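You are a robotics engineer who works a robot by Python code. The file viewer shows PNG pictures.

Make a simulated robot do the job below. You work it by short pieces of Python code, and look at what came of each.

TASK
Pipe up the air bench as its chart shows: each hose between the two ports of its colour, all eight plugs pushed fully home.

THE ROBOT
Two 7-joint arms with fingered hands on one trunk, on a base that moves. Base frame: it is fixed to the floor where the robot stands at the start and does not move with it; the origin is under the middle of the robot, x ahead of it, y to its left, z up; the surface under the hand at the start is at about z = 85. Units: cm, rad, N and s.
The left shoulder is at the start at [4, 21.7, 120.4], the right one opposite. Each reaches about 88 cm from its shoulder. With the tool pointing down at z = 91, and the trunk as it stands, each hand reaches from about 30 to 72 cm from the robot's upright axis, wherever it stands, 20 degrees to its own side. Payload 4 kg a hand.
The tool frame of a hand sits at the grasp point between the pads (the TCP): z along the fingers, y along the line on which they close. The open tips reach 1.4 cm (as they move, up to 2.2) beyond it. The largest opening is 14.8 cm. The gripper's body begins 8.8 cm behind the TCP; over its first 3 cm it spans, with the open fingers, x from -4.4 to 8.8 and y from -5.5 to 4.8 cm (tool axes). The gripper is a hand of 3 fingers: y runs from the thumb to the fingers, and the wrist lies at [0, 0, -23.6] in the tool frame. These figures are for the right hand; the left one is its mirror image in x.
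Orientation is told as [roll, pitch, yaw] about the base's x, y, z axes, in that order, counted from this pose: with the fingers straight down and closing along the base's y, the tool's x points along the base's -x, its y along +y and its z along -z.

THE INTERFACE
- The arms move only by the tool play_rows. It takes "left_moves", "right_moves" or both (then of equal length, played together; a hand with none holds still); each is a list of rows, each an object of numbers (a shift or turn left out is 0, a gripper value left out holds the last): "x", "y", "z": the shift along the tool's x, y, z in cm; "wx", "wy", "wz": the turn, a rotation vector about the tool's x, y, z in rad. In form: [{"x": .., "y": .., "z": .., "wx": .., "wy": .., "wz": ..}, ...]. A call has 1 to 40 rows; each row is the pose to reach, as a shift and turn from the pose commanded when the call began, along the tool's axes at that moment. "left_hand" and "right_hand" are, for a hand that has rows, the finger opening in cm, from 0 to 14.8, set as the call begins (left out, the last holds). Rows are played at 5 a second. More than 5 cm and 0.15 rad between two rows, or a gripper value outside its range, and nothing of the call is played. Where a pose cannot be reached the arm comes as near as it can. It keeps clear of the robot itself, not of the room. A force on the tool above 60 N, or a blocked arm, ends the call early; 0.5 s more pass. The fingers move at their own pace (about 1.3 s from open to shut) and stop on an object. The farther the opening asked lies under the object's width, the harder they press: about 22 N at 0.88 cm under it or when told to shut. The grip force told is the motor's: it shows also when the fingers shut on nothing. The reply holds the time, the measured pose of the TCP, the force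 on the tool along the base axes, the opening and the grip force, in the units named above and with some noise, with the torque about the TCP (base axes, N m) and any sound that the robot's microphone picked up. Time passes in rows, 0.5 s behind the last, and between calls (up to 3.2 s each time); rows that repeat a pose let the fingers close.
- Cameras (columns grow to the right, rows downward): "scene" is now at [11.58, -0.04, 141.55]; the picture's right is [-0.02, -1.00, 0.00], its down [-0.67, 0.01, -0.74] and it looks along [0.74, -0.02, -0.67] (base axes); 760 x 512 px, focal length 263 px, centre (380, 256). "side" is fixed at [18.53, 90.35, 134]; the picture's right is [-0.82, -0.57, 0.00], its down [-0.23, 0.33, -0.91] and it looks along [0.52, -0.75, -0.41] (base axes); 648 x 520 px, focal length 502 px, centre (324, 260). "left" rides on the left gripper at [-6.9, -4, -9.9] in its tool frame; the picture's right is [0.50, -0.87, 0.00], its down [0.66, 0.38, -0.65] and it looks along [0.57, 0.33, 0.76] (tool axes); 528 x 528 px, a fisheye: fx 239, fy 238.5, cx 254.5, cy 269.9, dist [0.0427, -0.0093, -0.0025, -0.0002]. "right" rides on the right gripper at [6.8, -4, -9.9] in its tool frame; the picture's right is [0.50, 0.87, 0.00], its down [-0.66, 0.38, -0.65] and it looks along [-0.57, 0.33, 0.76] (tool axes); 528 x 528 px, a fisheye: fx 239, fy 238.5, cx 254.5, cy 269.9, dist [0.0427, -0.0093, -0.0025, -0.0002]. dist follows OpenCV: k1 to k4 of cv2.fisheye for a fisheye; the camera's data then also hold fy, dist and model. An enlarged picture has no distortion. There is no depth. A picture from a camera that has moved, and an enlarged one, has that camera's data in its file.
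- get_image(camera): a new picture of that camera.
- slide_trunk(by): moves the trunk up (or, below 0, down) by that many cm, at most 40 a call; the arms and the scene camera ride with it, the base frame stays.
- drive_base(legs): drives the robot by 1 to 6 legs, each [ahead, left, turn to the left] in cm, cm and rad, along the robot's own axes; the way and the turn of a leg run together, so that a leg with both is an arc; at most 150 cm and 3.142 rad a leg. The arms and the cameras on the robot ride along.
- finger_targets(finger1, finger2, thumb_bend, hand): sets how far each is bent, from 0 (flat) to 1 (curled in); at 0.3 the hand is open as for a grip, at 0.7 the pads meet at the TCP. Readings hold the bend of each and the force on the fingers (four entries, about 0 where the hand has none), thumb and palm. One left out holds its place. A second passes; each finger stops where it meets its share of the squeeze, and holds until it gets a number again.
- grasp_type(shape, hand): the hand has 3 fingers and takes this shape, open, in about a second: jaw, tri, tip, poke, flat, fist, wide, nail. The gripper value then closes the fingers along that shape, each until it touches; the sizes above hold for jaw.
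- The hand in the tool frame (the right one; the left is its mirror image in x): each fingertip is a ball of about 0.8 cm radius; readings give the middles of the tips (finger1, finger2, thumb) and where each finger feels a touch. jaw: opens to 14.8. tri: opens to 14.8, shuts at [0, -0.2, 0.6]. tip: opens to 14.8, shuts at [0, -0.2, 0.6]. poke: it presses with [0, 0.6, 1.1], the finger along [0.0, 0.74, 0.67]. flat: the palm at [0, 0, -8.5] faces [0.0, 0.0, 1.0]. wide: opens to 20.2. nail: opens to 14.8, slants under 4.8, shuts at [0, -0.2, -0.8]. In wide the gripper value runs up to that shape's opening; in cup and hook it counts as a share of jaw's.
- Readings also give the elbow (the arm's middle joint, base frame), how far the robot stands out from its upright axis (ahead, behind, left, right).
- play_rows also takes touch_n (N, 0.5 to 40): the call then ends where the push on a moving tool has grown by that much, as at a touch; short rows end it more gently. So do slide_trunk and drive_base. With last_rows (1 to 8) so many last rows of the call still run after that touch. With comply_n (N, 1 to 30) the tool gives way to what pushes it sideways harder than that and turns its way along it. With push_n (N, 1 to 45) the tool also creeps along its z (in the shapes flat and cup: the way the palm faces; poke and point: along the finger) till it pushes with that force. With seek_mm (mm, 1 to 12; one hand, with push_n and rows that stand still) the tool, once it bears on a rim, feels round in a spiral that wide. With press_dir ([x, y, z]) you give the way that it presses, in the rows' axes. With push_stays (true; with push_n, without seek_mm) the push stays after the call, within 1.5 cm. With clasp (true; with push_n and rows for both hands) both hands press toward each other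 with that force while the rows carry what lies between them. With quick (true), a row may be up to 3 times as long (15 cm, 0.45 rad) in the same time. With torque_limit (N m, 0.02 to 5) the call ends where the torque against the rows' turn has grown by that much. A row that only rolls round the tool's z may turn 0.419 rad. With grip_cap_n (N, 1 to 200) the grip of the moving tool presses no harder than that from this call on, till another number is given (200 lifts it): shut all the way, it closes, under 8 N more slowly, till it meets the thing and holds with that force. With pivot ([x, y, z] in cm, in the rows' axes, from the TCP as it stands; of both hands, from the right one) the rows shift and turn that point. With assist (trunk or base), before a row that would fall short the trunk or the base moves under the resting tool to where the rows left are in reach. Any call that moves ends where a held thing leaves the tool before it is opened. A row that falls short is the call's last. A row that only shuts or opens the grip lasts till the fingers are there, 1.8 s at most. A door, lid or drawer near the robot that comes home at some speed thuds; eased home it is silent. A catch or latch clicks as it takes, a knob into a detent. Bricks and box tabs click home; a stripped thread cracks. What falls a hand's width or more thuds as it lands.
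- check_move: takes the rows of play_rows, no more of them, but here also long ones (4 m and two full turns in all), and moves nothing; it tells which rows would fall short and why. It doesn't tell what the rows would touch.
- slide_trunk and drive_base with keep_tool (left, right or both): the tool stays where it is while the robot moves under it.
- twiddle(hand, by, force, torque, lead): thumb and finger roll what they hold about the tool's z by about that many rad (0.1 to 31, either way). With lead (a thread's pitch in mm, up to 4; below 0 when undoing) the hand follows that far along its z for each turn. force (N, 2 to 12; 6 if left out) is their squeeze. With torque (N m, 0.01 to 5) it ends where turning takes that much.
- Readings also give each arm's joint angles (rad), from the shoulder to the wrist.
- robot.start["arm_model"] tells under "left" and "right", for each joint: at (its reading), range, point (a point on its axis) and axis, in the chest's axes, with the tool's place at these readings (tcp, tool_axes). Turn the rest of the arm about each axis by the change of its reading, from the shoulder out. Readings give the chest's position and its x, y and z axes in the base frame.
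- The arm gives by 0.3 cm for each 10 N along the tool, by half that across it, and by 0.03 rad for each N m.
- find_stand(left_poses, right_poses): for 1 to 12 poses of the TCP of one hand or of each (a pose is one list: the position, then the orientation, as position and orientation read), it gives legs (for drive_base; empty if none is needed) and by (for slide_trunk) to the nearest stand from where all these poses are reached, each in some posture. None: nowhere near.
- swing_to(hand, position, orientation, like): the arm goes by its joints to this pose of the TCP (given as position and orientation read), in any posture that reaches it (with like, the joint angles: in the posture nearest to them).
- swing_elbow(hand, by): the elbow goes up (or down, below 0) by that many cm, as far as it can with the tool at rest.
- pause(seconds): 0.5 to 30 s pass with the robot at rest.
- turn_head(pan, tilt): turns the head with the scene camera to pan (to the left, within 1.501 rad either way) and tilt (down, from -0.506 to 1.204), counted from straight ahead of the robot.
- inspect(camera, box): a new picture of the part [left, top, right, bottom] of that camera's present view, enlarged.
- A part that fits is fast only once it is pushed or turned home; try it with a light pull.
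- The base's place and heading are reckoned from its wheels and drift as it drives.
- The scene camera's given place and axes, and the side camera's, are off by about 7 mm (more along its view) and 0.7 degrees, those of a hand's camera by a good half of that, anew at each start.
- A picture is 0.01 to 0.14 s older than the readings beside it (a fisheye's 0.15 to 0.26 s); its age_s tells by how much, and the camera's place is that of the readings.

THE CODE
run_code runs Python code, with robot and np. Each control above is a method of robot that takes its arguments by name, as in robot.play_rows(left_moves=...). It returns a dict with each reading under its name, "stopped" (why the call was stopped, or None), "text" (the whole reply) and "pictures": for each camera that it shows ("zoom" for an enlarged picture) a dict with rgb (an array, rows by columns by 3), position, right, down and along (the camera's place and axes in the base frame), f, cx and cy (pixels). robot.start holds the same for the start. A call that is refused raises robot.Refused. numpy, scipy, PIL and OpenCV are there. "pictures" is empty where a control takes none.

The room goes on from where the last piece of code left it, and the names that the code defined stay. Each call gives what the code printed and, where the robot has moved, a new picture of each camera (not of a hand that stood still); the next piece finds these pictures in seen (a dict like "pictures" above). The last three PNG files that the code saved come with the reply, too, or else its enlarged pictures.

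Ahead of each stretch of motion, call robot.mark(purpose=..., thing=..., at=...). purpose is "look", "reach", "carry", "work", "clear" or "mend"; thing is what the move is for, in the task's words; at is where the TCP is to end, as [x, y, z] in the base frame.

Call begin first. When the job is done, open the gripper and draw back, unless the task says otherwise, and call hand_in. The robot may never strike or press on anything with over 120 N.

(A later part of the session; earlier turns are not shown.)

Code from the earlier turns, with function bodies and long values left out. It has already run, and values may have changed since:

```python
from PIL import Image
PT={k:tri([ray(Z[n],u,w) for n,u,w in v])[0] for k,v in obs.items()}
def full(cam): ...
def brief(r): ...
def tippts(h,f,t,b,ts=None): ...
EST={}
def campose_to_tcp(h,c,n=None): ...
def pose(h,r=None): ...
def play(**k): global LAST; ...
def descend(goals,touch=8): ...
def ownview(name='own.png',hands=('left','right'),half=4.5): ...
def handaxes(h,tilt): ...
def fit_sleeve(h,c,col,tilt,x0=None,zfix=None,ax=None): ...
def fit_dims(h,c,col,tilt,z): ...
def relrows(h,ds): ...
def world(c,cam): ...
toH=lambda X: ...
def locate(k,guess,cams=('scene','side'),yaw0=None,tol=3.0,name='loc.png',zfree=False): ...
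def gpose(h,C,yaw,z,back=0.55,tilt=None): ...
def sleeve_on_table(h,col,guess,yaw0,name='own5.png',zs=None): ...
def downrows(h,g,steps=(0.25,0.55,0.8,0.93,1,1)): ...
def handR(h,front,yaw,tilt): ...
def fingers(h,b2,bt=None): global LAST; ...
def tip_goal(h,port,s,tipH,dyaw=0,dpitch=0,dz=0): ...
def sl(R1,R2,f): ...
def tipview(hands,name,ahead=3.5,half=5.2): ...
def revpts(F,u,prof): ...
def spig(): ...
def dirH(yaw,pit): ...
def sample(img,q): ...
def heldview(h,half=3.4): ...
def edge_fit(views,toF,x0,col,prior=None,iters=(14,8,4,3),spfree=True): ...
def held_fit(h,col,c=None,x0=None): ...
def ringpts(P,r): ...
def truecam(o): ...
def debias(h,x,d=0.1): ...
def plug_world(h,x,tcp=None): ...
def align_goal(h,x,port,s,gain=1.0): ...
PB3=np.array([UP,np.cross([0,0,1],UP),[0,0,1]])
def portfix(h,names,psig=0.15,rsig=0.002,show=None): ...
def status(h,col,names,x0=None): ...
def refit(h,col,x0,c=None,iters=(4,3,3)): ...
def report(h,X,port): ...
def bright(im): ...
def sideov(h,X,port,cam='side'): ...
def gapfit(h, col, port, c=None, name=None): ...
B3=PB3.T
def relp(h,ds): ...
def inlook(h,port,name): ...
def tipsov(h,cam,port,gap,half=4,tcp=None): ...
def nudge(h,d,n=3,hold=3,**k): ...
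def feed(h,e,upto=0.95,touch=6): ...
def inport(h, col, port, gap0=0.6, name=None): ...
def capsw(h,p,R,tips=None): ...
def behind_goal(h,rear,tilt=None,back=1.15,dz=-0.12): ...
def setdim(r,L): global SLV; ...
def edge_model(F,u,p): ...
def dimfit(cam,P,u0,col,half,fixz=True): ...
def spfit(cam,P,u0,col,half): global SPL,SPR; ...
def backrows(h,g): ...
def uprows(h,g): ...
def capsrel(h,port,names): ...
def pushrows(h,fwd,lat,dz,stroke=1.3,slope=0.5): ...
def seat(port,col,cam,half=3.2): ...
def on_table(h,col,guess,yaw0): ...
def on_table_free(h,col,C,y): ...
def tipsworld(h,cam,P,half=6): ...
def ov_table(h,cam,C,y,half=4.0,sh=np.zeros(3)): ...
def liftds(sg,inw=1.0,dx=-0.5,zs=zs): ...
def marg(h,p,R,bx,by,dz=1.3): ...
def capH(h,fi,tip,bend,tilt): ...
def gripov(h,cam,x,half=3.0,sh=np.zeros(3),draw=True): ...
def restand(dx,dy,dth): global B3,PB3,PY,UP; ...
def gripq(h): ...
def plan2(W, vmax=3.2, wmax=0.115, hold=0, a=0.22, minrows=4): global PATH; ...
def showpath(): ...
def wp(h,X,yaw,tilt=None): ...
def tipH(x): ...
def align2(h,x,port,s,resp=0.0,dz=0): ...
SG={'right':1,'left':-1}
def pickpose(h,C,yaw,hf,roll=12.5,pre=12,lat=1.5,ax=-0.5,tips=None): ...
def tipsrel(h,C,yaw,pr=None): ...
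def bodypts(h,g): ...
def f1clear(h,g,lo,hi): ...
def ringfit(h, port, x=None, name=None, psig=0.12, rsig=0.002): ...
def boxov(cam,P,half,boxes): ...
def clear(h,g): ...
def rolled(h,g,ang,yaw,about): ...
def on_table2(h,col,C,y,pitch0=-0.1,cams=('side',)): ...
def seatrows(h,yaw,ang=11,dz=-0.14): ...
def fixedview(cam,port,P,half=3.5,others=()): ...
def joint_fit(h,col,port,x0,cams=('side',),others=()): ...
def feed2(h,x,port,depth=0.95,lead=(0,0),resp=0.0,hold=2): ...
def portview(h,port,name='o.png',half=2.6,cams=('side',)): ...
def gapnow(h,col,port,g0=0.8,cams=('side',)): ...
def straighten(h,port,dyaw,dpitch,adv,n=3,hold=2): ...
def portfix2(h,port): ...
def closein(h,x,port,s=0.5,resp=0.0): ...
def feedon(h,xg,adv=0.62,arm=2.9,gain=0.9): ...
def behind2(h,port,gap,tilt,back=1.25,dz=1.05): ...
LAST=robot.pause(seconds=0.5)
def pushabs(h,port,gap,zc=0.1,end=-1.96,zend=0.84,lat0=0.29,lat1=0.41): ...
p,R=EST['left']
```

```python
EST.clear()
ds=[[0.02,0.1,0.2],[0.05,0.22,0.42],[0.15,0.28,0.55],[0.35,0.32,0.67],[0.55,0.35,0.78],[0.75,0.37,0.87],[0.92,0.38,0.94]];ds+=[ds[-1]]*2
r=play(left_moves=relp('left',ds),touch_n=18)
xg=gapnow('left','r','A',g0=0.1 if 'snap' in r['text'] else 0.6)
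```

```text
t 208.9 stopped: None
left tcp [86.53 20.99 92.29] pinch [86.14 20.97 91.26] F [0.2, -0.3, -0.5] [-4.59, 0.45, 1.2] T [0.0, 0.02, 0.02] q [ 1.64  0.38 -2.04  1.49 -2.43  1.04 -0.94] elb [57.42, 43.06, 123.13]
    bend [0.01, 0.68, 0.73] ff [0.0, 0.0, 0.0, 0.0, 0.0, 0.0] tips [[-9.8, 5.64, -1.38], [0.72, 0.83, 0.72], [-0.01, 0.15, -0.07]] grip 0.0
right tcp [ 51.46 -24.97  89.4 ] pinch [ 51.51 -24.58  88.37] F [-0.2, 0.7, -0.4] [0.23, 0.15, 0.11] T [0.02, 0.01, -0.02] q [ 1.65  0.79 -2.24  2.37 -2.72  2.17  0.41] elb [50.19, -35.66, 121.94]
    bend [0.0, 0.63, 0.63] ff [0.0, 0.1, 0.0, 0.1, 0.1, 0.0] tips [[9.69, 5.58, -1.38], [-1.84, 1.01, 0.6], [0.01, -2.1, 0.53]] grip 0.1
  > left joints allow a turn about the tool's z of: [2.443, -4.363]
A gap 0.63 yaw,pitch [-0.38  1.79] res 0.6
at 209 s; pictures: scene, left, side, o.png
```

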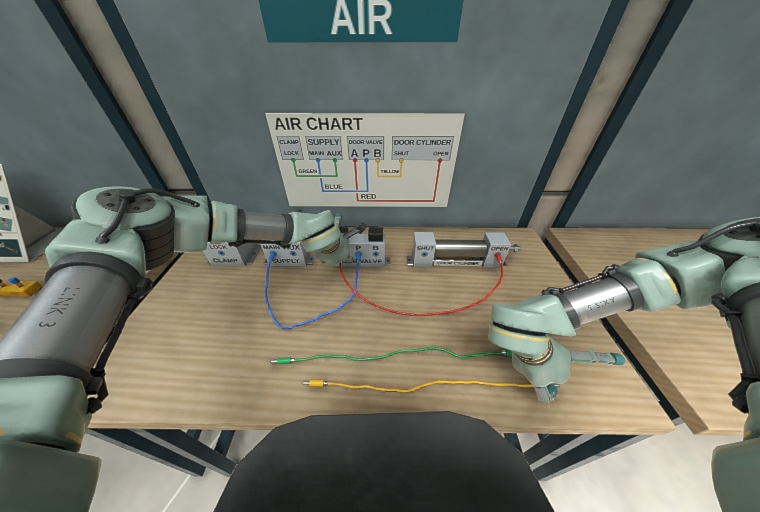

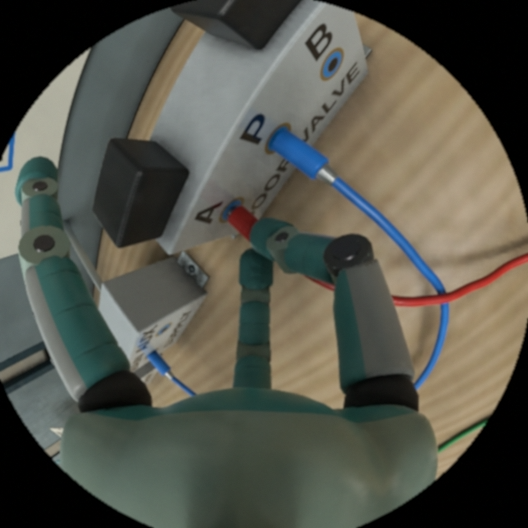

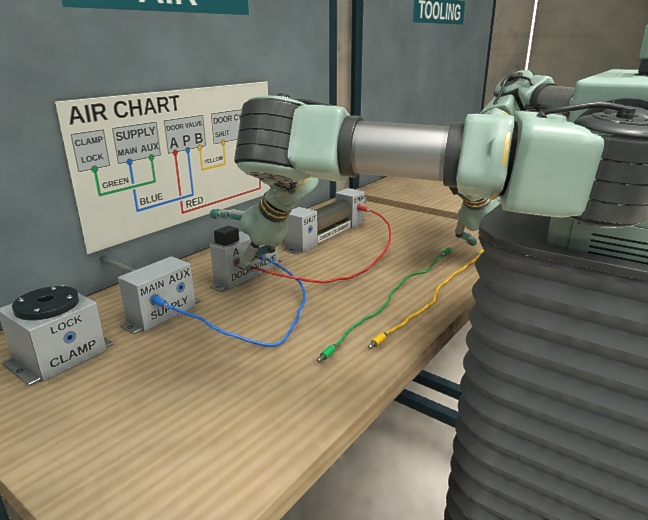

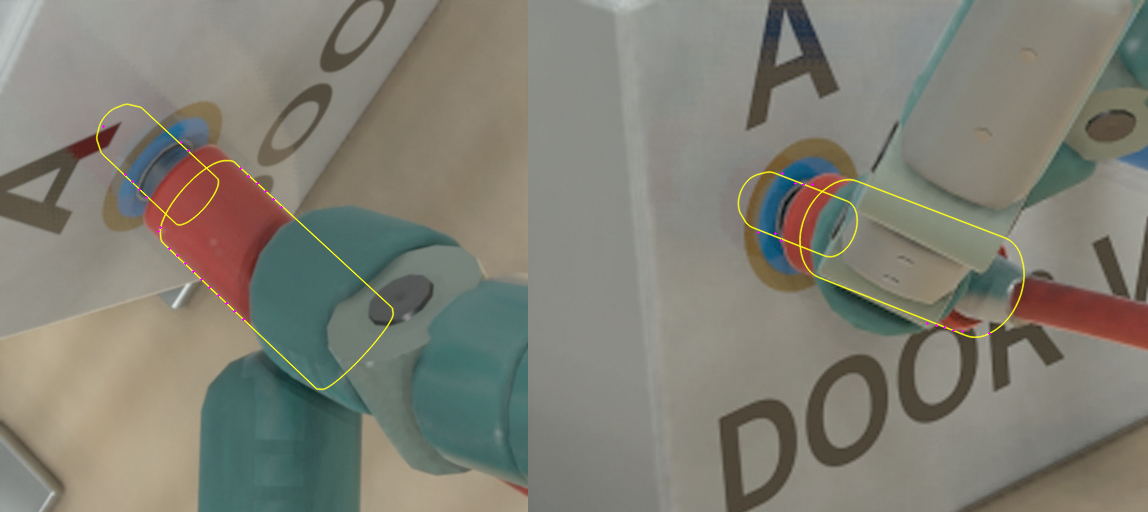

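```python
portfix('left',['B']);p,R=EST['left'];m=PB3@(capsw('left',p,R).mean(0)-PT['A']);print(m)
d=np.array([-2.86-0.33-1.2,0.25,1.0])-m
robot.mark(purpose='mend',thing='red plug in DOOR VALVE A',at=[float(v) for v in p+B3@d])
r=play(left_moves=relp('left',[[d[0]*0.2,0,0.08],[d[0]*0.6,d[1]*0.5,0.1],[d[0]*0.9,d[1],d[2]*0.5],d,d]))
```

```text
left ports ['B'] pose fix [-0.33  0.03  0.01] [ 0.05  0.34 -0.08] res 0.5
[-2.64  0.42  1.21]
t 210.1 stopped: None
left tcp [84.7  20.87 92.16] pinch [84.31 20.85 91.13] F [0.6, -0.3, 0.9]  T [0.01, 0.02, 0.0] q [ 1.65  0.4  -2.05  1.58 -2.49  1.07 -0.88] elb [56.98, 43.82, 123.3]
    bend [0.01, 0.67, 0.77] ff [0.0, 0.0, 0.0, 0.1, 0.0, 0.0] tips [[-9.8, 5.64, -1.38], [0.87, 0.75, 0.73], [-0.01, 0.15, -0.07]] grip 0.1
right tcp [ 51.44 -24.95  89.42] pinch [ 51.49 -24.56  88.39] F [-0.1, -0.3, -0.4]  T [0.01, 0.03, 0.0] q [ 1.65  0.79 -2.24  2.37 -2.72  2.17  0.41] elb [50.19, -35.66, 121.94]
    bend [0.0, 0.63, 0.63] ff [0.1, 0.1, 0.0, 0.1, 0.1, 0.0] tips [[9.69, 5.58, -1.38], [-1.84, 1.01, 0.6], [0.01, -2.1, 0.53]] grip 0.1
  > left joints allow a turn about the tool's z of: [2.618, -4.363]
at 210 s; pictures: scene, left, side, 1114_zoom.png
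```

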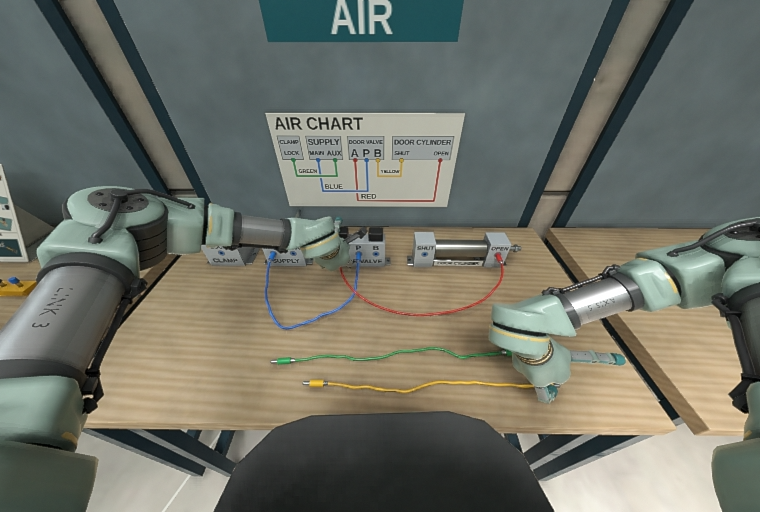

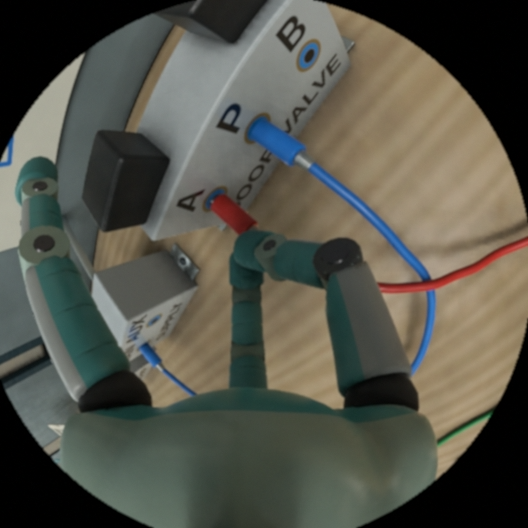

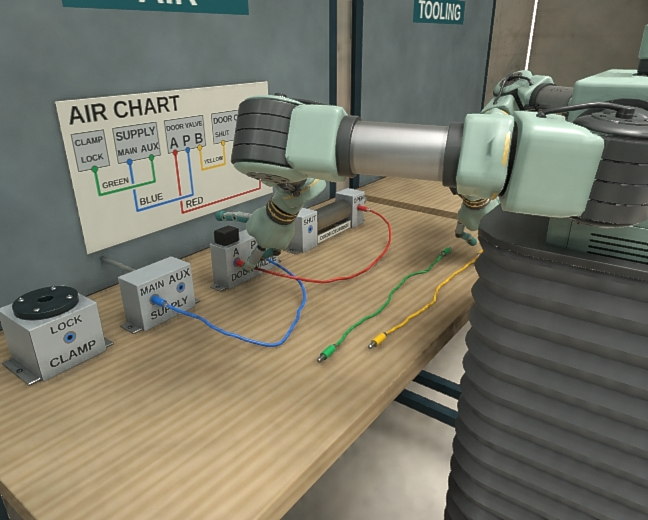

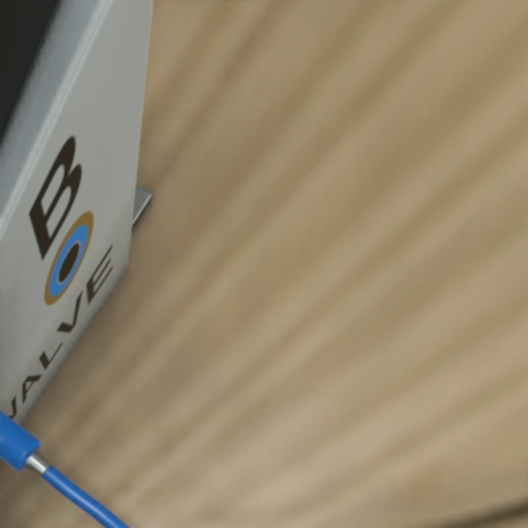

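```python
xg=gapnow('left','r','A',g0=0.33);portfix('left',['B']);p,R=EST['left']
print('caps',[PB3@(c-PT['A']) for c in capsw('left',p,R)],[PB3@(c-PT['A']) for c in capsw('left',p,R,LAST['left_fingertips'][1:])])
Image.fromarray(np.hstack([tipsov('left','left','A',xg[0])[:512],tipsov('left','side','A',xg[0],tcp=EST['left'])[:512]])).save('o2.png')
```

```text
A gap 0.30 yaw,pitch [-0.03  2.46] res 0.56
left ports ['B'] pose fix [ 0.09 -0.02  0.19] [-0.14 -0.31  0.05] res 0.35
caps [array([-3.81,  1.04,  1.07]), array([-4.22, -0.55,  1.12])] [array([-4.17,  1.16,  0.67]), array([-4.27, -0.1 ,  1.63])]
f2 cap centre [-4.27  1.18  0.48]
th cap centre [-4.37 -0.08  1.44]
at 210 s; pictures: o.png, o2.png
```

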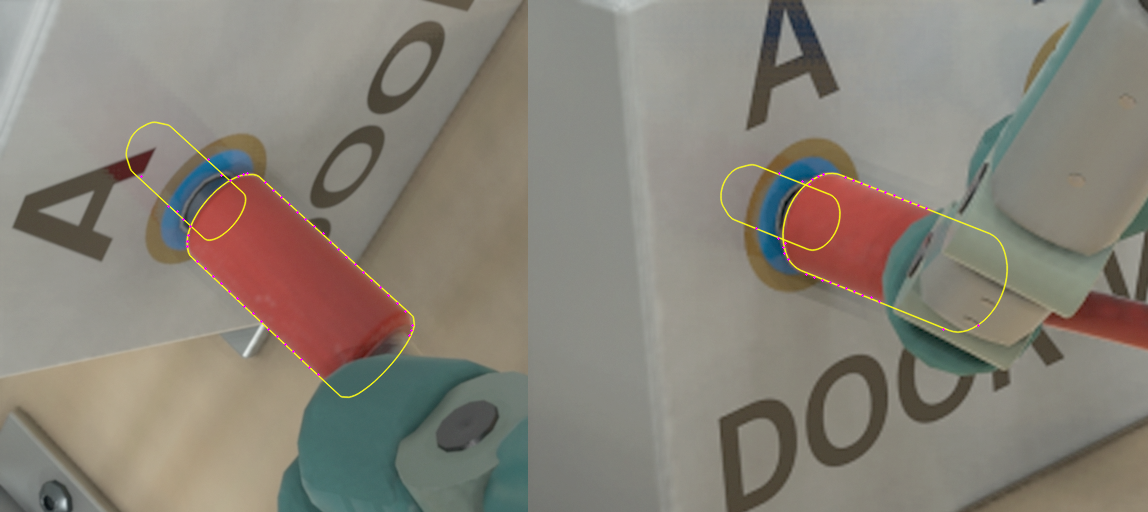

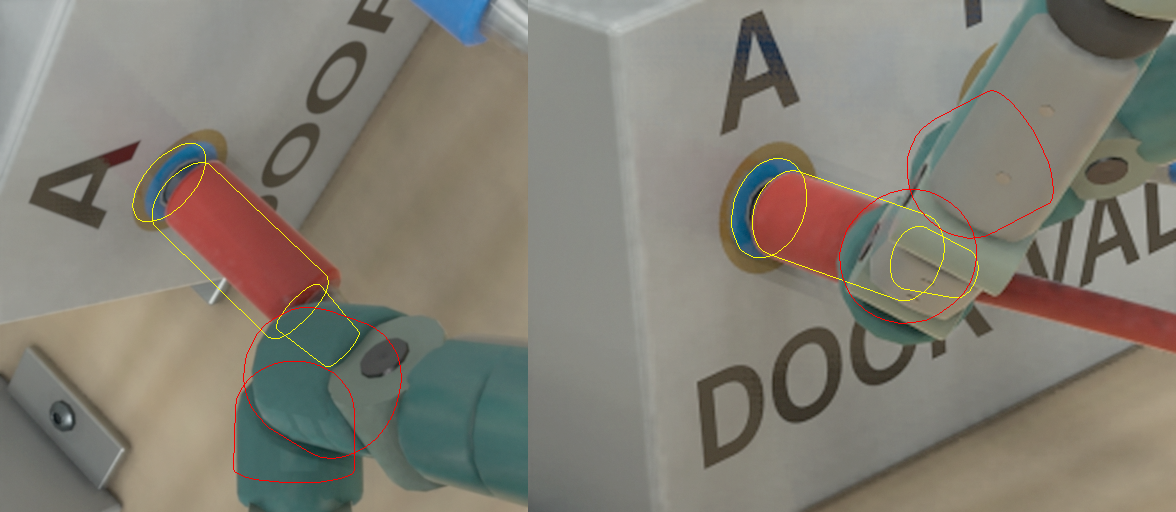

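```python
print(LAST['text'])
portview('left','A',half=4.0)
Image.fromarray(full('scene')['rgb']).save('s.png')
Image.fromarray(full('side')['rgb']).save('t.png')
```

```text
time_s: 210.1
left_position: [84.7, 20.87, 92.16]
left_orientation: [0.319, -0.557, -0.638]
left_wrist_force: [0.6, -0.3, 0.9]
left_wrist_torque: [0.01, 0.02, 0.0]
left_finger_gap: 9.8
left_grasp_force: 0.1
left_shape: fingers
left_bend: [0.01, 0.67, 0.77]
left_finger forces: [0.0, 0.0, 0.0, 0.1, 0.0, 0.0]
left_fingertips: [[-9.8, 5.64, -1.38], [0.87, 0.75, 0.73], [-0.01, 0.15, -0.07]]
left_joint angles: [1.651, 0.396, -2.047, 1.576, -2.494, 1.073, -0.88]
left_elbow: [56.98, 43.82, 123.3]
right_position: [51.44, -24.95, 89.42]
right_orientation: [0.312, 0.556, 2.145]
right_wrist_force: [-0.1, -0.3, -0.4]
right_wrist_torque: [0.01, 0.03, 0.0]
right_finger_gap: 11.11
right_grasp_force: 0.1
right_shape: fingers
right_bend: [0.0, 0.63, 0.63]
right_finger forces: [0.1, 0.1, 0.0, 0.1, 0.1, 0.0]
right_fingertips: [[9.69, 5.58, -1.38], [-1.84, 1.01, 0.6], [0.01, -2.1, 0.53]]
right_joint angles: [1.648, 0.792, -2.236, 2.372, -2.724, 2.175, 0.414]
right_elbow: [50.19, -35.66, 121.94]
left joints allow a turn about the tool's z of: [2.618, -4.363]
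trunk travel left (down, up): [-38.8, 11.8]
robot x, y, heading: [18.63, 10.81, 0.007]
stands out: [75.6, 27.6, 40.9, 53.8]
chest position: [19.13, 10.24, 121.68]
chest axes: [[1.0, 0.004, -0.0046], [-0.0039, 1.0, 0.0006], [0.0046, -0.0006, 1.0]]
head pan, tilt: [-0.019, 0.735]
at 210 s; pictures: o.png, s.png, t.png
```

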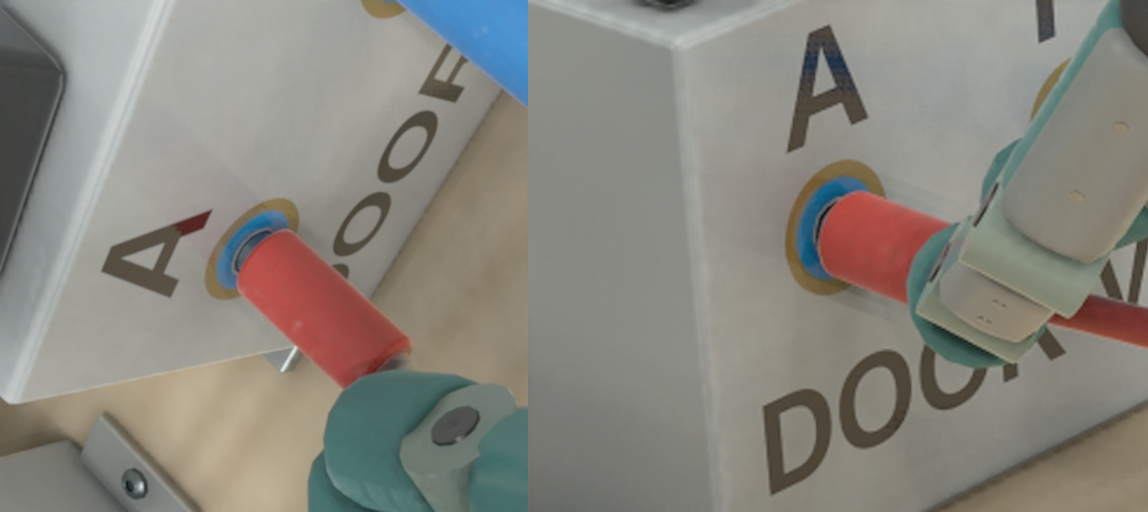

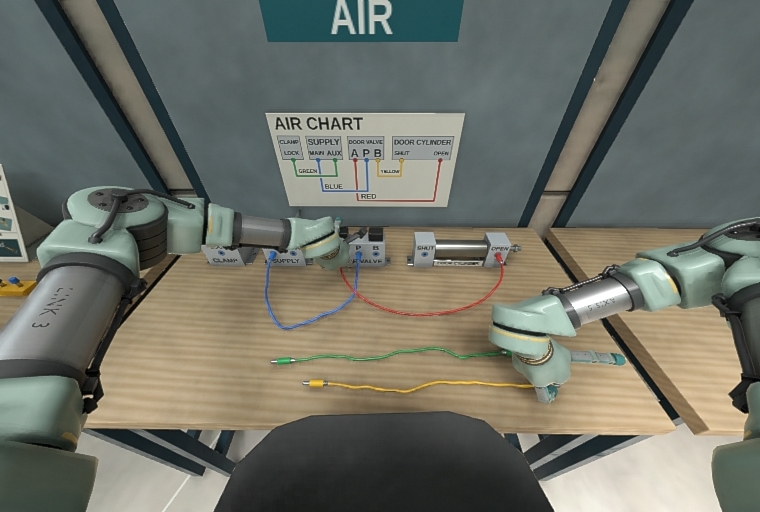

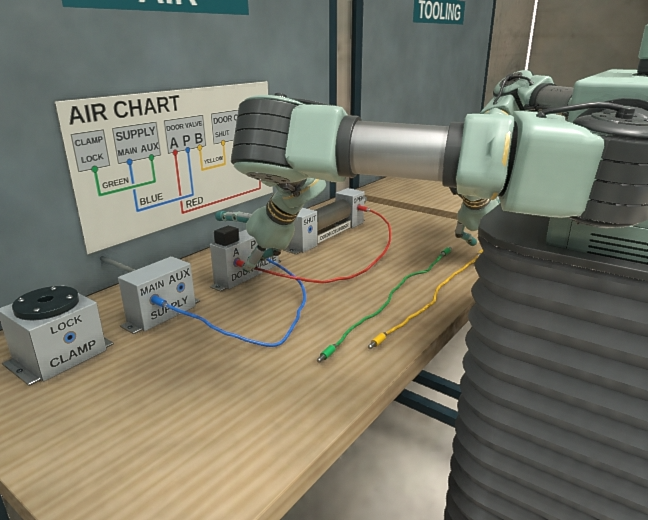

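```python
import linecache
ks=sorted([int(k[4:]) for k in linecache.cache if k.startswith('code') and k[4:].isdigit()])
robot.mark(purpose='mend',thing='red plug in DOOR VALVE A',at=[84.7,20.9,92.2])
fingers('left',0.65,0.66)
fingers('left',0.705,0.72)
```

```text
t 211.0 stopped: None
left tcp [84.69 20.86 92.17] pinch [84.3  20.84 91.14] F [0.0, 0.5, 1.0] [0.05, 0.04, -0.13] T [-0.02, 0.01, 0.01] q [ 1.65  0.4  -2.05  1.58 -2.49  1.07 -0.88] elb [56.98, 43.82, 123.3]
    bend [0.01, 0.65, 0.66] ff [0.1, 0.0, 0.0, 0.1, 0.0, 0.0] tips [[-9.8, 5.64, -1.38], [1.54, 0.86, 0.66], [0.05, -1.58, 0.61]] grip 0.0
right tcp [ 51.44 -24.95  89.42] pinch [ 51.49 -24.56  88.39] F [0.5, 0.2, 1.1] [0.03, -0.37, -0.33] T [-0.03, 0.01, -0.01] q [ 1.65  0.79 -2.24  2.37 -2.72  2.17  0.41] elb [50.19, -35.66, 121.94]
    bend [0.0, 0.63, 0.63] ff [0.1, 0.1, 0.0, 0.0, 0.0, 0.0] tips [[9.69, 5.58, -1.38], [-1.84, 1.01, 0.6], [0.01, -2.1, 0.53]] grip 0.0
t 211.9 stopped: None
left tcp [84.69 20.85 92.17] pinch [84.3  20.83 91.14] F [-0.2, -0.4, 0.1] [0.07, 0.01, 0.14] T [0.01, 0.01, -0.02] q [ 1.65  0.4  -2.05  1.58 -2.49  1.07 -0.88] elb [56.98, 43.82, 123.3]
    bend [0.01, 0.68, 0.71] ff [0.0, 0.0, 0.0, 0.0, 0.0, 0.0] tips [[-9.8, 5.64, -1.38], [0.98, 0.49, 0.66], [0.05, -0.47, 0.52]] grip 0.1
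right tcp [ 51.44 -24.95  89.42] pinch [ 51.49 -24.56  88.39] F [0.9, -0.2, -0.5] [-0.13, -0.07, -0.04] T [-0.02, -0.01, -0.02] q [ 1.65  0.79 -2.24  2.37 -2.72  2.17  0.41] elb [50.19, -35.66, 121.94]
    bend [0.0, 0.63, 0.63] ff [0.0, 0.0, 0.1, 0.0, 0.0, 0.1] tips [[9.69, 5.58, -1.38], [-1.84, 1.01, 0.6], [0.01, -2.1, 0.53]] grip 0.0
at 212 s; pictures: scene, left, side
```

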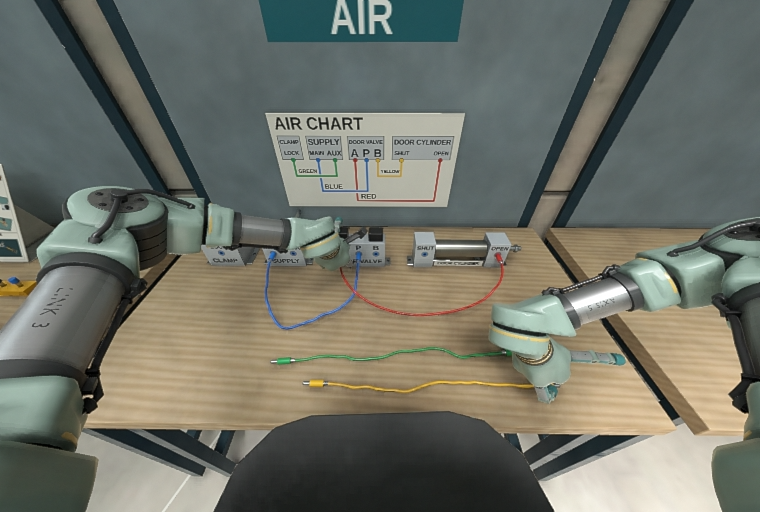

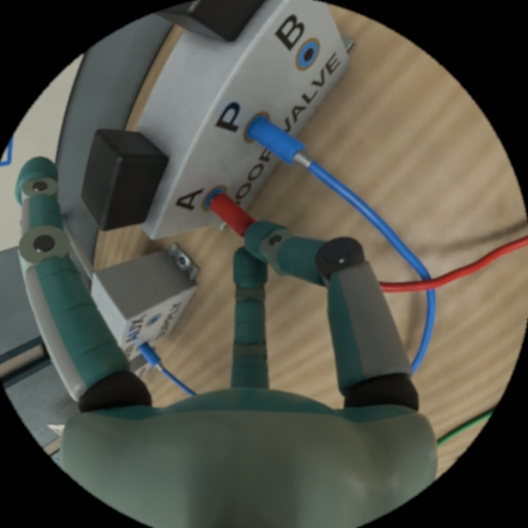

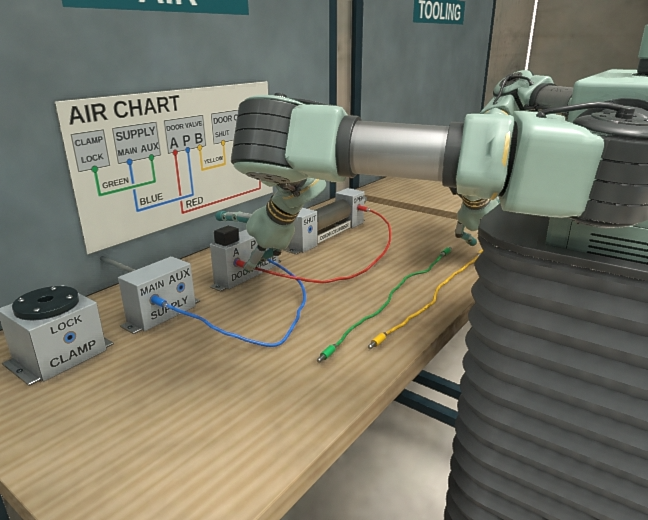

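```python
LAST=robot.pause(seconds=0.5);brief(LAST);portfix('left',['B']);p,R=EST['left']
print('caps',[PB3@(c-PT['A']) for c in capsw('left',p,R)],[PB3@(c-PT['A']) for c in capsw('left',p,R,LAST['left_fingertips'][1:])])
Image.fromarray(np.hstack([tipsov('left','left','A',0.3)[:512],tipsov('left','side','A',0.3,tcp=EST['left'])[:512]])).save('o.png')
xg=gapnow('left','r','A',g0=0.3)
Image.fromarray(np.hstack([tipsov('left','left','A',0.3)[:512],tipsov('left','side','A',0.3,tcp=EST['left'])[:512]])).save('o2.png')
```

```text
t 212.4 stopped: None
left tcp [84.69 20.85 92.17] pinch [84.3  20.83 91.14] F [0.4, 0.2, -0.4] [0.07, 0.0, 0.21] T [-0.01, -0.04, 0.01] q [ 1.65  0.4  -2.05  1.58 -2.49  1.07 -0.88] elb [56.98, 43.82, 123.3]
    bend [0.01, 0.68, 0.71] ff [0.1, 0.0, 0.0, 0.1, 0.1, 0.1] tips [[-9.8, 5.64, -1.38], [0.98, 0.49, 0.66], [0.05, -0.47, 0.52]] grip 0.1
right tcp [ 51.44 -24.95  89.42] pinch [ 51.49 -24.56  88.39] F [0.7, 0.4, 0.2] [0.2, -0.56, -0.33] T [0.0, 0.0, 0.01] q [ 1.65  0.79 -2.24  2.37 -2.72  2.17  0.41] elb [50.19, -35.66, 121.94]
    bend [0.0, 0.63, 0.63] ff [0.0, 0.1, 0.0, 0.0, 0.0, 0.1] tips [[9.69, 5.58, -1.38], [-1.84, 1.01, 0.6], [0.01, -2.1, 0.53]] grip 0.0
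left ports ['B'] pose fix [0.06 0.03 0.12] [-0.02 -0.24  0.06] res 0.26
caps [array([-3.86,  1.06,  0.99]), array([-4.26, -0.52,  1.05])] [array([-4.44,  1.01,  0.52]), array([-4.26, -0.61,  0.88])]
f2 cap centre [-4.5   0.98  0.41]
th cap centre [-4.32 -0.63  0.76]
A gap 0.31 yaw,pitch [-0.01  2.27] res 0.52
f2 cap centre [-4.5   0.98  0.41]
th cap centre [-4.32 -0.63  0.76]
at 212 s; pictures: scene, side, o.png, o2.png
```

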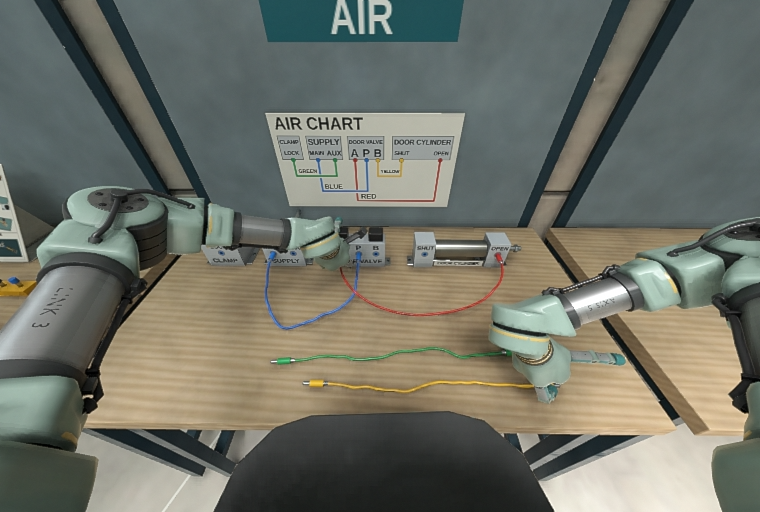

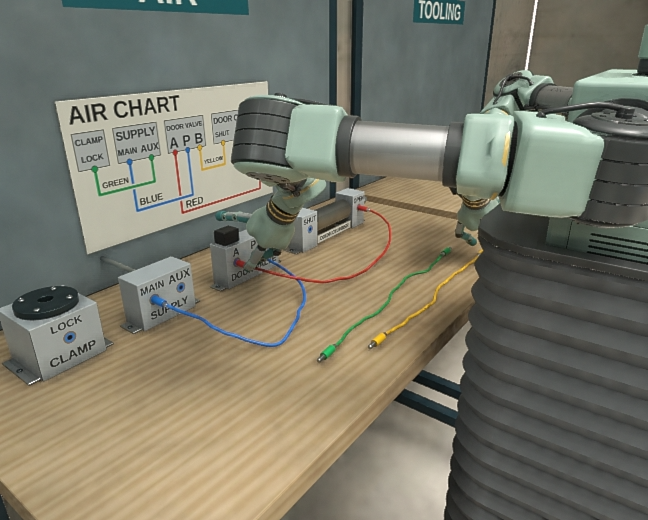

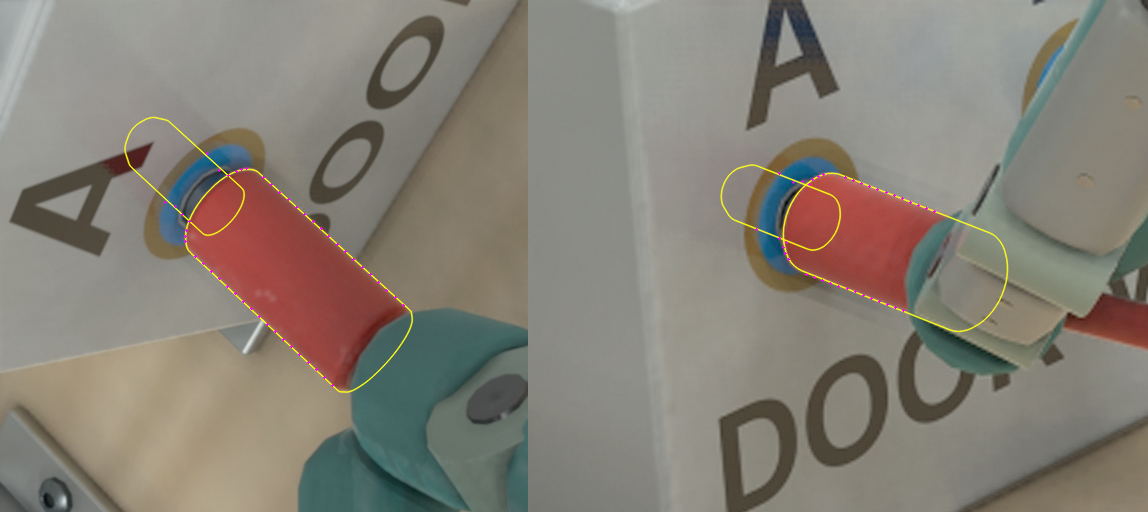

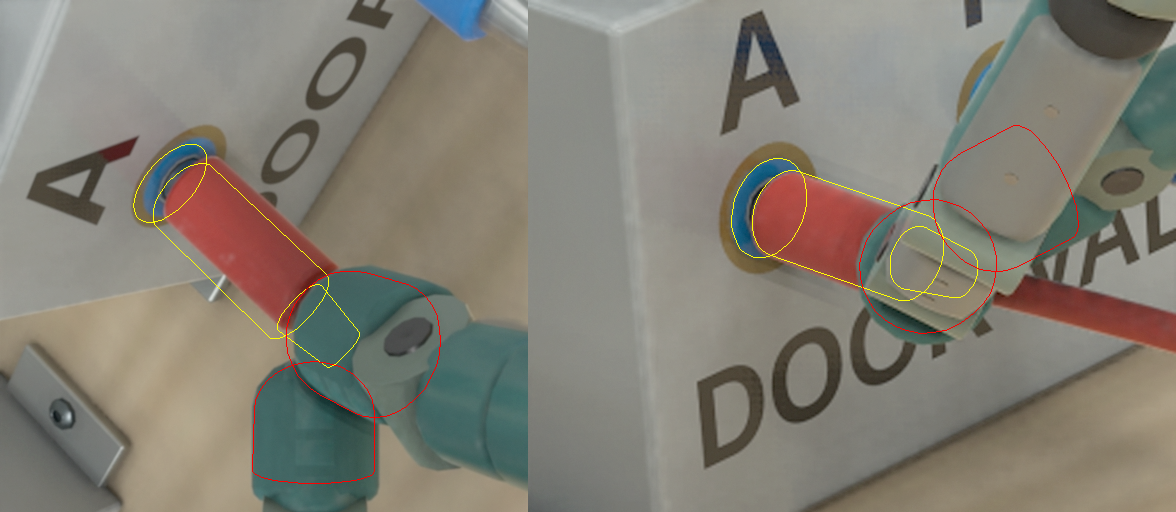

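```python
LAST=robot.finger_targets(hand='left',finger2=0.705);EST.clear();brief(LAST)
portfix('left',['B']);p,R=EST['left']
print('caps',[PB3@(c-PT['A']) for c in capsw('left',p,R)],[PB3@(c-PT['A']) for c in capsw('left',p,R,LAST['left_fingertips'][1:])])
Image.fromarray(np.hstack([tipsov('left','left','A',0.3)[:512],tipsov('left','side','A',0.3,tcp=EST['left'])[:512]])).save('o2.png')
```

```text
t 213.3 stopped: None
left tcp [84.69 20.86 92.17] pinch [84.3  20.84 91.14] F [0.7, 0.0, 0.0] [0.23, 0.29, -0.41] T [-0.01, 0.0, 0.02] q [ 1.65  0.4  -2.05  1.58 -2.49  1.07 -0.88] elb [56.98, 43.82, 123.3]
    bend [0.01, 0.68, 0.71] ff [0.1, 0.1, 0.0, 0.0, 0.1, 0.0] tips [[-9.8, 5.64, -1.38], [0.98, 0.49, 0.66], [0.05, -0.47, 0.52]] grip 0.1
right tcp [ 51.44 -24.95  89.42] pinch [ 51.49 -24.56  88.39] F [-1.2, -0.5, 0.2] [-0.34, -0.1, 0.32] T [0.03, 0.01, 0.0] q [ 1.65  0.79 -2.24  2.37 -2.72  2.17  0.41] elb [50.19, -35.66, 121.94]
    bend [0.0, 0.63, 0.63] ff [0.0, 0.0, 0.0, 0.0, 0.0, 0.0] tips [[9.69, 5.58, -1.38], [-1.84, 1.01, 0.6], [0.01, -2.1, 0.53]] grip 0.0
left ports ['B'] pose fix [0.06 0.03 0.13] [-0.01 -0.24  0.06] res 0.28
caps [array([-3.86,  1.07,  1.  ]), array([-4.27, -0.52,  1.06])] [array([-4.44,  1.01,  0.53]), array([-4.27, -0.6 ,  0.89])]
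f2 cap centre [-4.5   0.98  0.41]
th cap centre [-4.32 -0.63  0.76]
at 213 s; pictures: scene, side, o2.png
```

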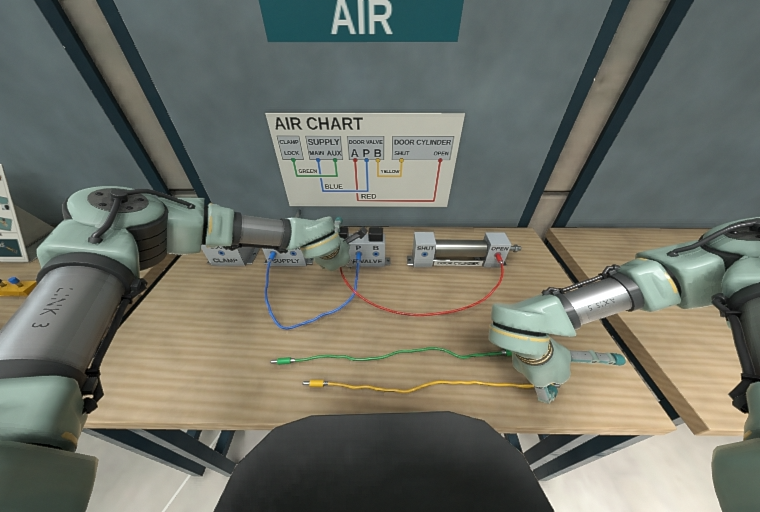

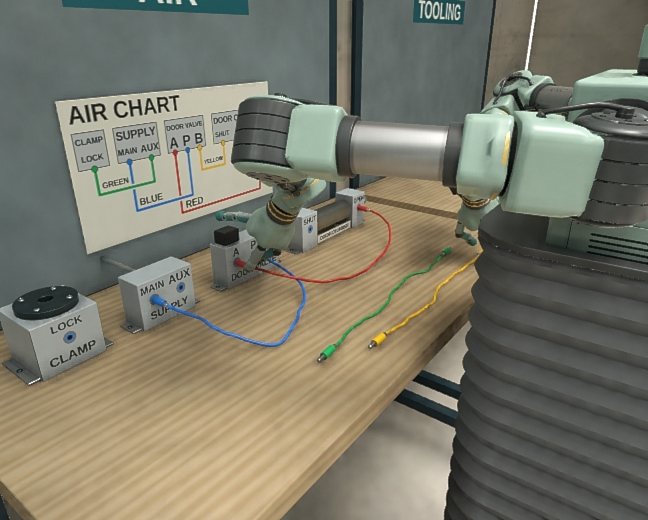

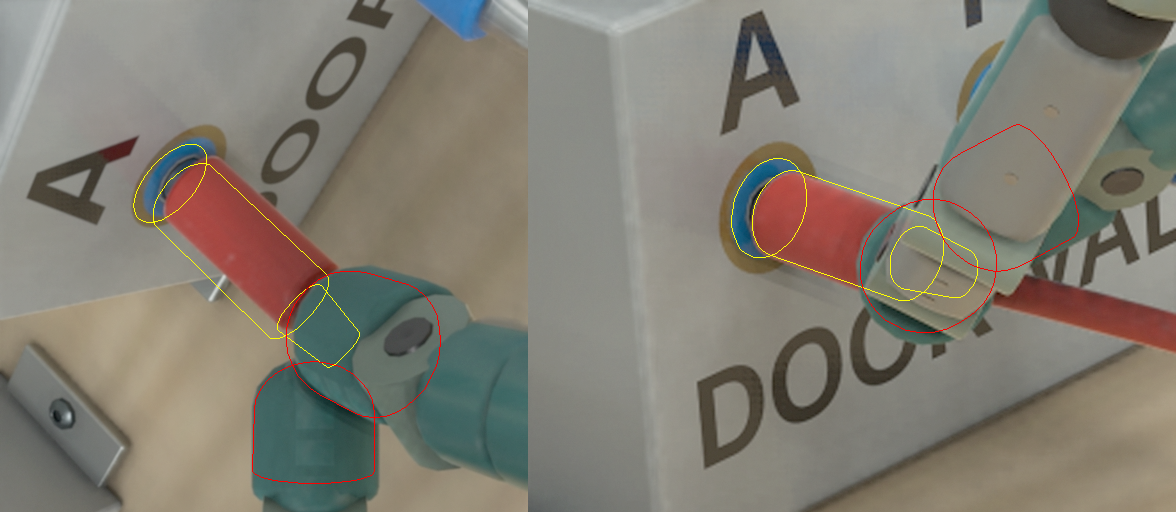

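```python
def pstate(h,port,col,nb=None,g0=0.3):
    F=np.array(LAST.get(h+'_mean force',LAST[h+'_wrist_force']));print('F port frame',(PB3@F).round(1))
    try: xg=gapnow(h,col,port,g0=g0)
    except Exception as e: print('gap fail',e);xg=None
    if nb: portfix(h,nb)
    p,R=pose(h)
    print('nom',(PB3@(capsw(h,p,R).mean(0)-PT[port])).round(2),'caps',[(PB3@(c-PT[port])).round(2) for c in capsw(h,p,R,LAST[h+'_fingertips'][1:])])
    T=LAST.get(h+'_touch')
    if T: print('touch',[None if t is None else (PB3@(p+R@np.array(t)-PT[port])).round(2) for t in T[1:]])
    g=g0 if xg is None else xg[0]
    Image.fromarray(np.hstack([tipsov(h,h,port,g)[:512],tipsov(h,'side',port,g,tcp=(p,R))[:512]])).save('o2.png');return xg
rows=pushabs('left','A',0.3,zc=0.1,end=-3.0,zend=0.28,lat0=0.2,lat1=0.27)
robot.mark(purpose='work',thing='red plug into DOOR VALVE A',at=[86.6,20.9,91.7])
r=play(left_moves=rows,touch_n=14)
xg=pstate('left','A','r',['B'])
```

```text
caps now [-4.06  0.28  1.03] to contact [ 0.35 -0.08 -0.93] {'f1': (0.6, 'coilA'), 'cam': (7.2, 'coilB'), 'palm': (7.5, 'coilA'), 'thumb': (4.6, 'valve'), 'f2': (4.7, 'valve')}
t 215.6 stopped: None
left tcp [85.33 20.82 91.39] pinch [84.93 20.8  90.36] F [-11.5, -1.8, 2.9] [-10.16, -0.55, 3.27] T [-0.03, 0.11, -0.03] q [ 1.63  0.38 -2.04  1.52 -2.46  1.04 -0.91] elb [57.42, 43.21, 122.27]
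    bend [0.01, 0.69, 0.72] ff [0.1, 2.2, 0.1, 0.0, 5.0, 0.0] tips [[-9.8, 5.64, -1.38], [0.79, 0.53, 0.72], [0.0, -0.38, 0.39]] grip 3.6
right tcp [ 51.22 -24.93  89.3 ] pinch [ 51.27 -24.54  88.27] F [-0.6, -0.8, 0.1] [-0.03, -0.03, 0.28] T [0.0, 0.01, -0.04] q [ 1.65  0.79 -2.23  2.37 -2.72  2.17  0.41] elb [50.19, -35.66, 121.94]
    bend [0.0, 0.63, 0.63] ff [0.0, 0.0, 0.0, 0.0, 0.0, 0.0] tips [[9.69, 5.58, -1.38], [-1.84, 1.01, 0.6], [0.01, -2.1, 0.53]] grip 0.1
  > left_touch: [-, [0.23, 0.64, 0.99], [-0.27, -0.17, 1.1]]
  > left joints allow a turn about the tool's z of: [2.443, -4.363]
F port frame [-10.1  -0.9   3.3]
A gap 0.29 yaw,pitch [0.76 4.  ] res 0.56
left ports ['B'] pose fix [ 0.17 -0.    0.04] [-0.04 -0.29  0.15] res 0.29
nom [-3.42  0.22  0.34] caps [array([-3.61,  0.9 , -0.1 ]), array([-3.62, -0.6 ,  0.35])]
touch [array([-3.01,  0.56,  0.16]), array([-2.92, -0.4 ,  0.12])]
f2 cap centre [-3.79  0.9  -0.14]
th cap centre [-3.8  -0.6   0.31]
at 216 s; pictures: scene, left, side, o.png, o2.png
```

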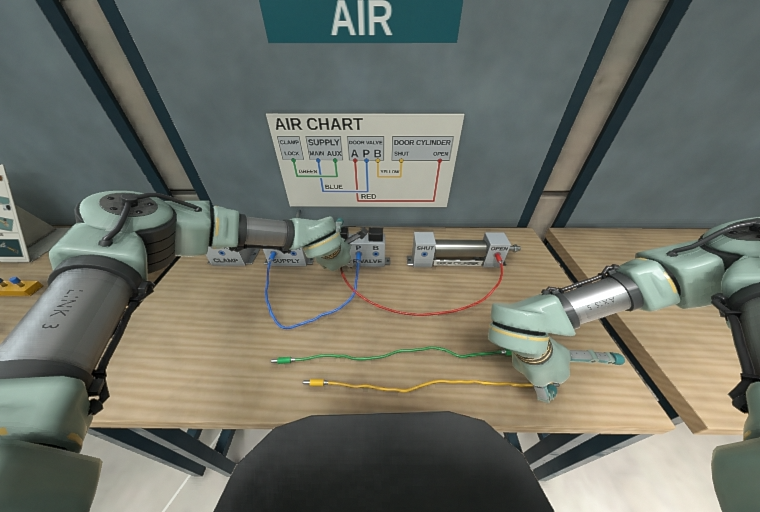

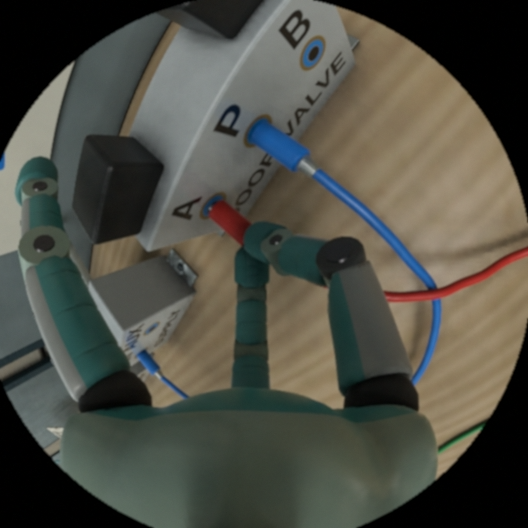

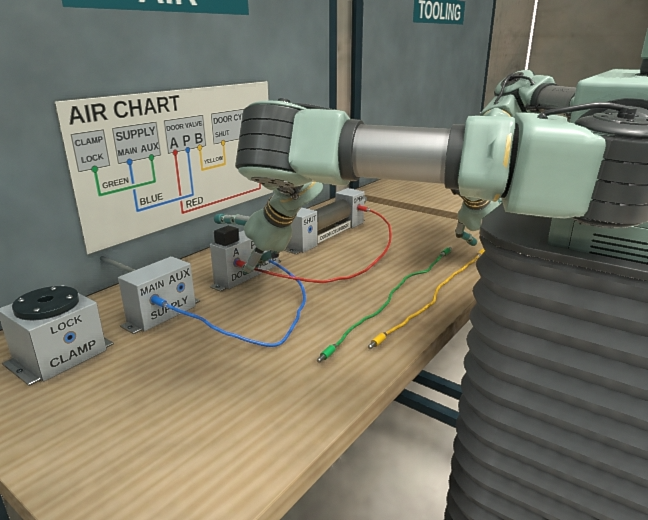

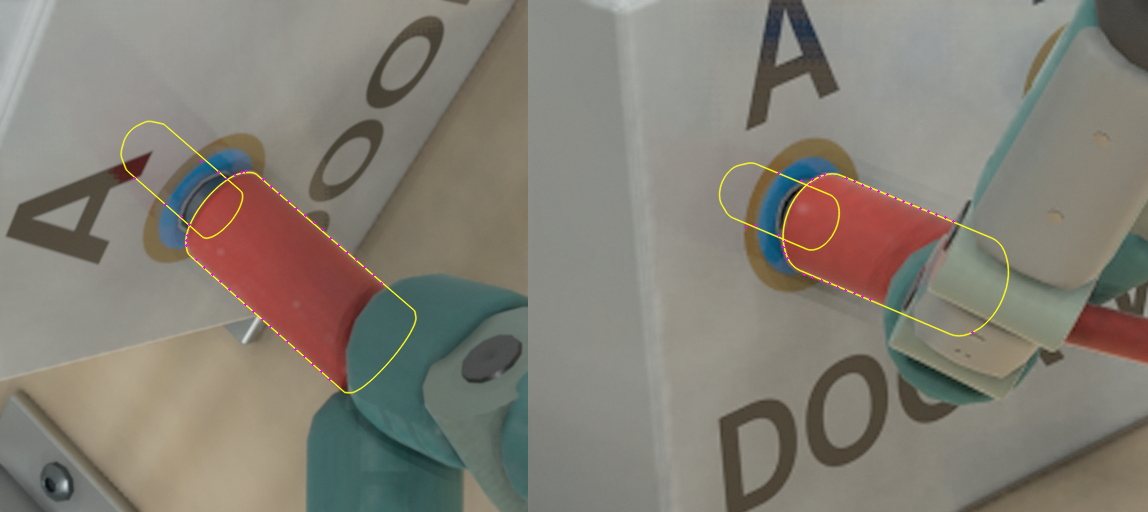

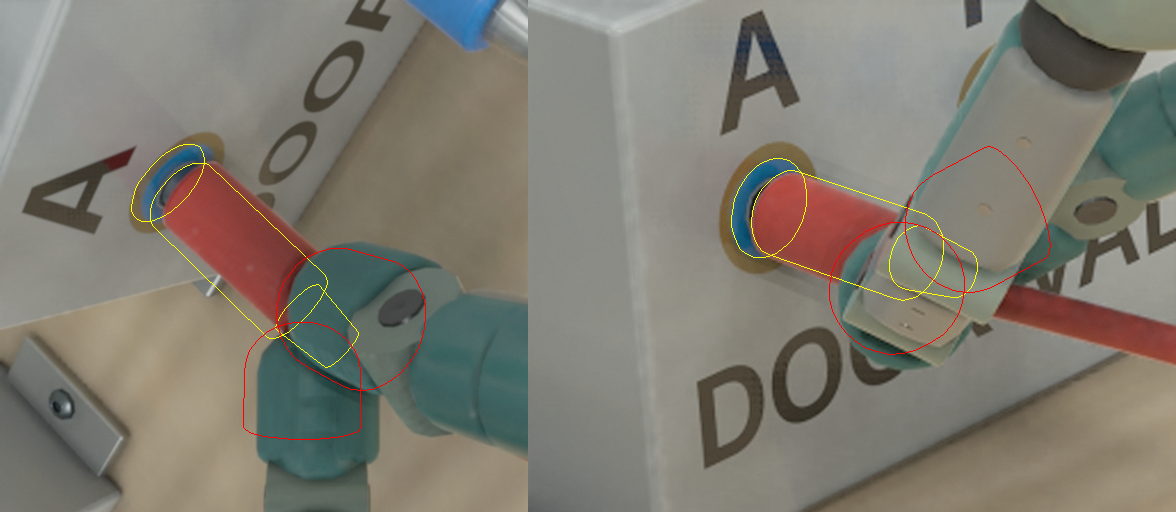

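```python
EST.clear()
ds=[[0.08,0.0,0.14],[0.22,0.0,0.26],[0.42,0.0,0.35]];ds+=[ds[-1]]*2
r=play(left_moves=relp('left',ds),touch_n=14)
xg=pstate('left','A','r',['B'],g0=0.1 if 'snap' in r['text'] else 0.3)
```

```text
t 217.2 stopped: None
left tcp [85.99 20.75 91.77] pinch [85.59 20.73 90.74] F [-9.9, 0.1, 2.8] [-9.2, 1.0, 2.72] T [0.02, 0.12, 0.0] q [ 1.63  0.38 -2.04  1.5  -2.45  1.04 -0.93] elb [57.26, 43.12, 122.53]
    bend [0.01, 0.69, 0.71] ff [0.1, 3.2, 0.0, 0.0, 6.5, 0.0] tips [[-9.8, 5.64, -1.38], [0.88, 0.29, 0.67], [0.02, -0.59, 0.5]] grip 4.6
right tcp [ 51.24 -24.9   89.31] pinch [ 51.29 -24.51  88.28] F [-0.3, -0.2, 0.2] [-0.25, -0.02, -0.16] T [-0.01, 0.04, 0.01] q [ 1.65  0.79 -2.23  2.37 -2.72  2.17  0.41] elb [50.19, -35.66, 121.94]
    bend [0.0, 0.63, 0.63] ff [0.0, 0.1, 0.0, 0.0, 0.0, 0.1] tips [[9.69, 5.58, -1.38], [-1.84, 1.01, 0.6], [0.01, -2.1, 0.53]] grip 0.1
  > left_touch: [-, [0.5, 0.27, 1.18], [-0.03, -0.42, 1.08]]
  > left joints allow a turn about the tool's z of: [2.443, -4.363]
  > heard: snap
F port frame [-9.2  0.7  2.7]
A gap 0.01 yaw,pitch [1.51 3.68] res 0.84
left ports ['B'] pose fix [ 0.25  0.18 -0.05] [ 0.29 -0.26  0.19] res 0.47
nom [-2.87  0.38  0.68] caps [array([-3.26,  0.9 ,  0.17]), array([-3.11, -0.61,  0.54])]
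touch [array([-2.69,  0.52,  0.11]), array([-2.66, -0.33,  0.28])]
f2 cap centre [-3.5   0.71  0.22]
th cap centre [-3.35 -0.8   0.59]
at 217 s; pictures: scene, left, side, o.png, o2.png
```

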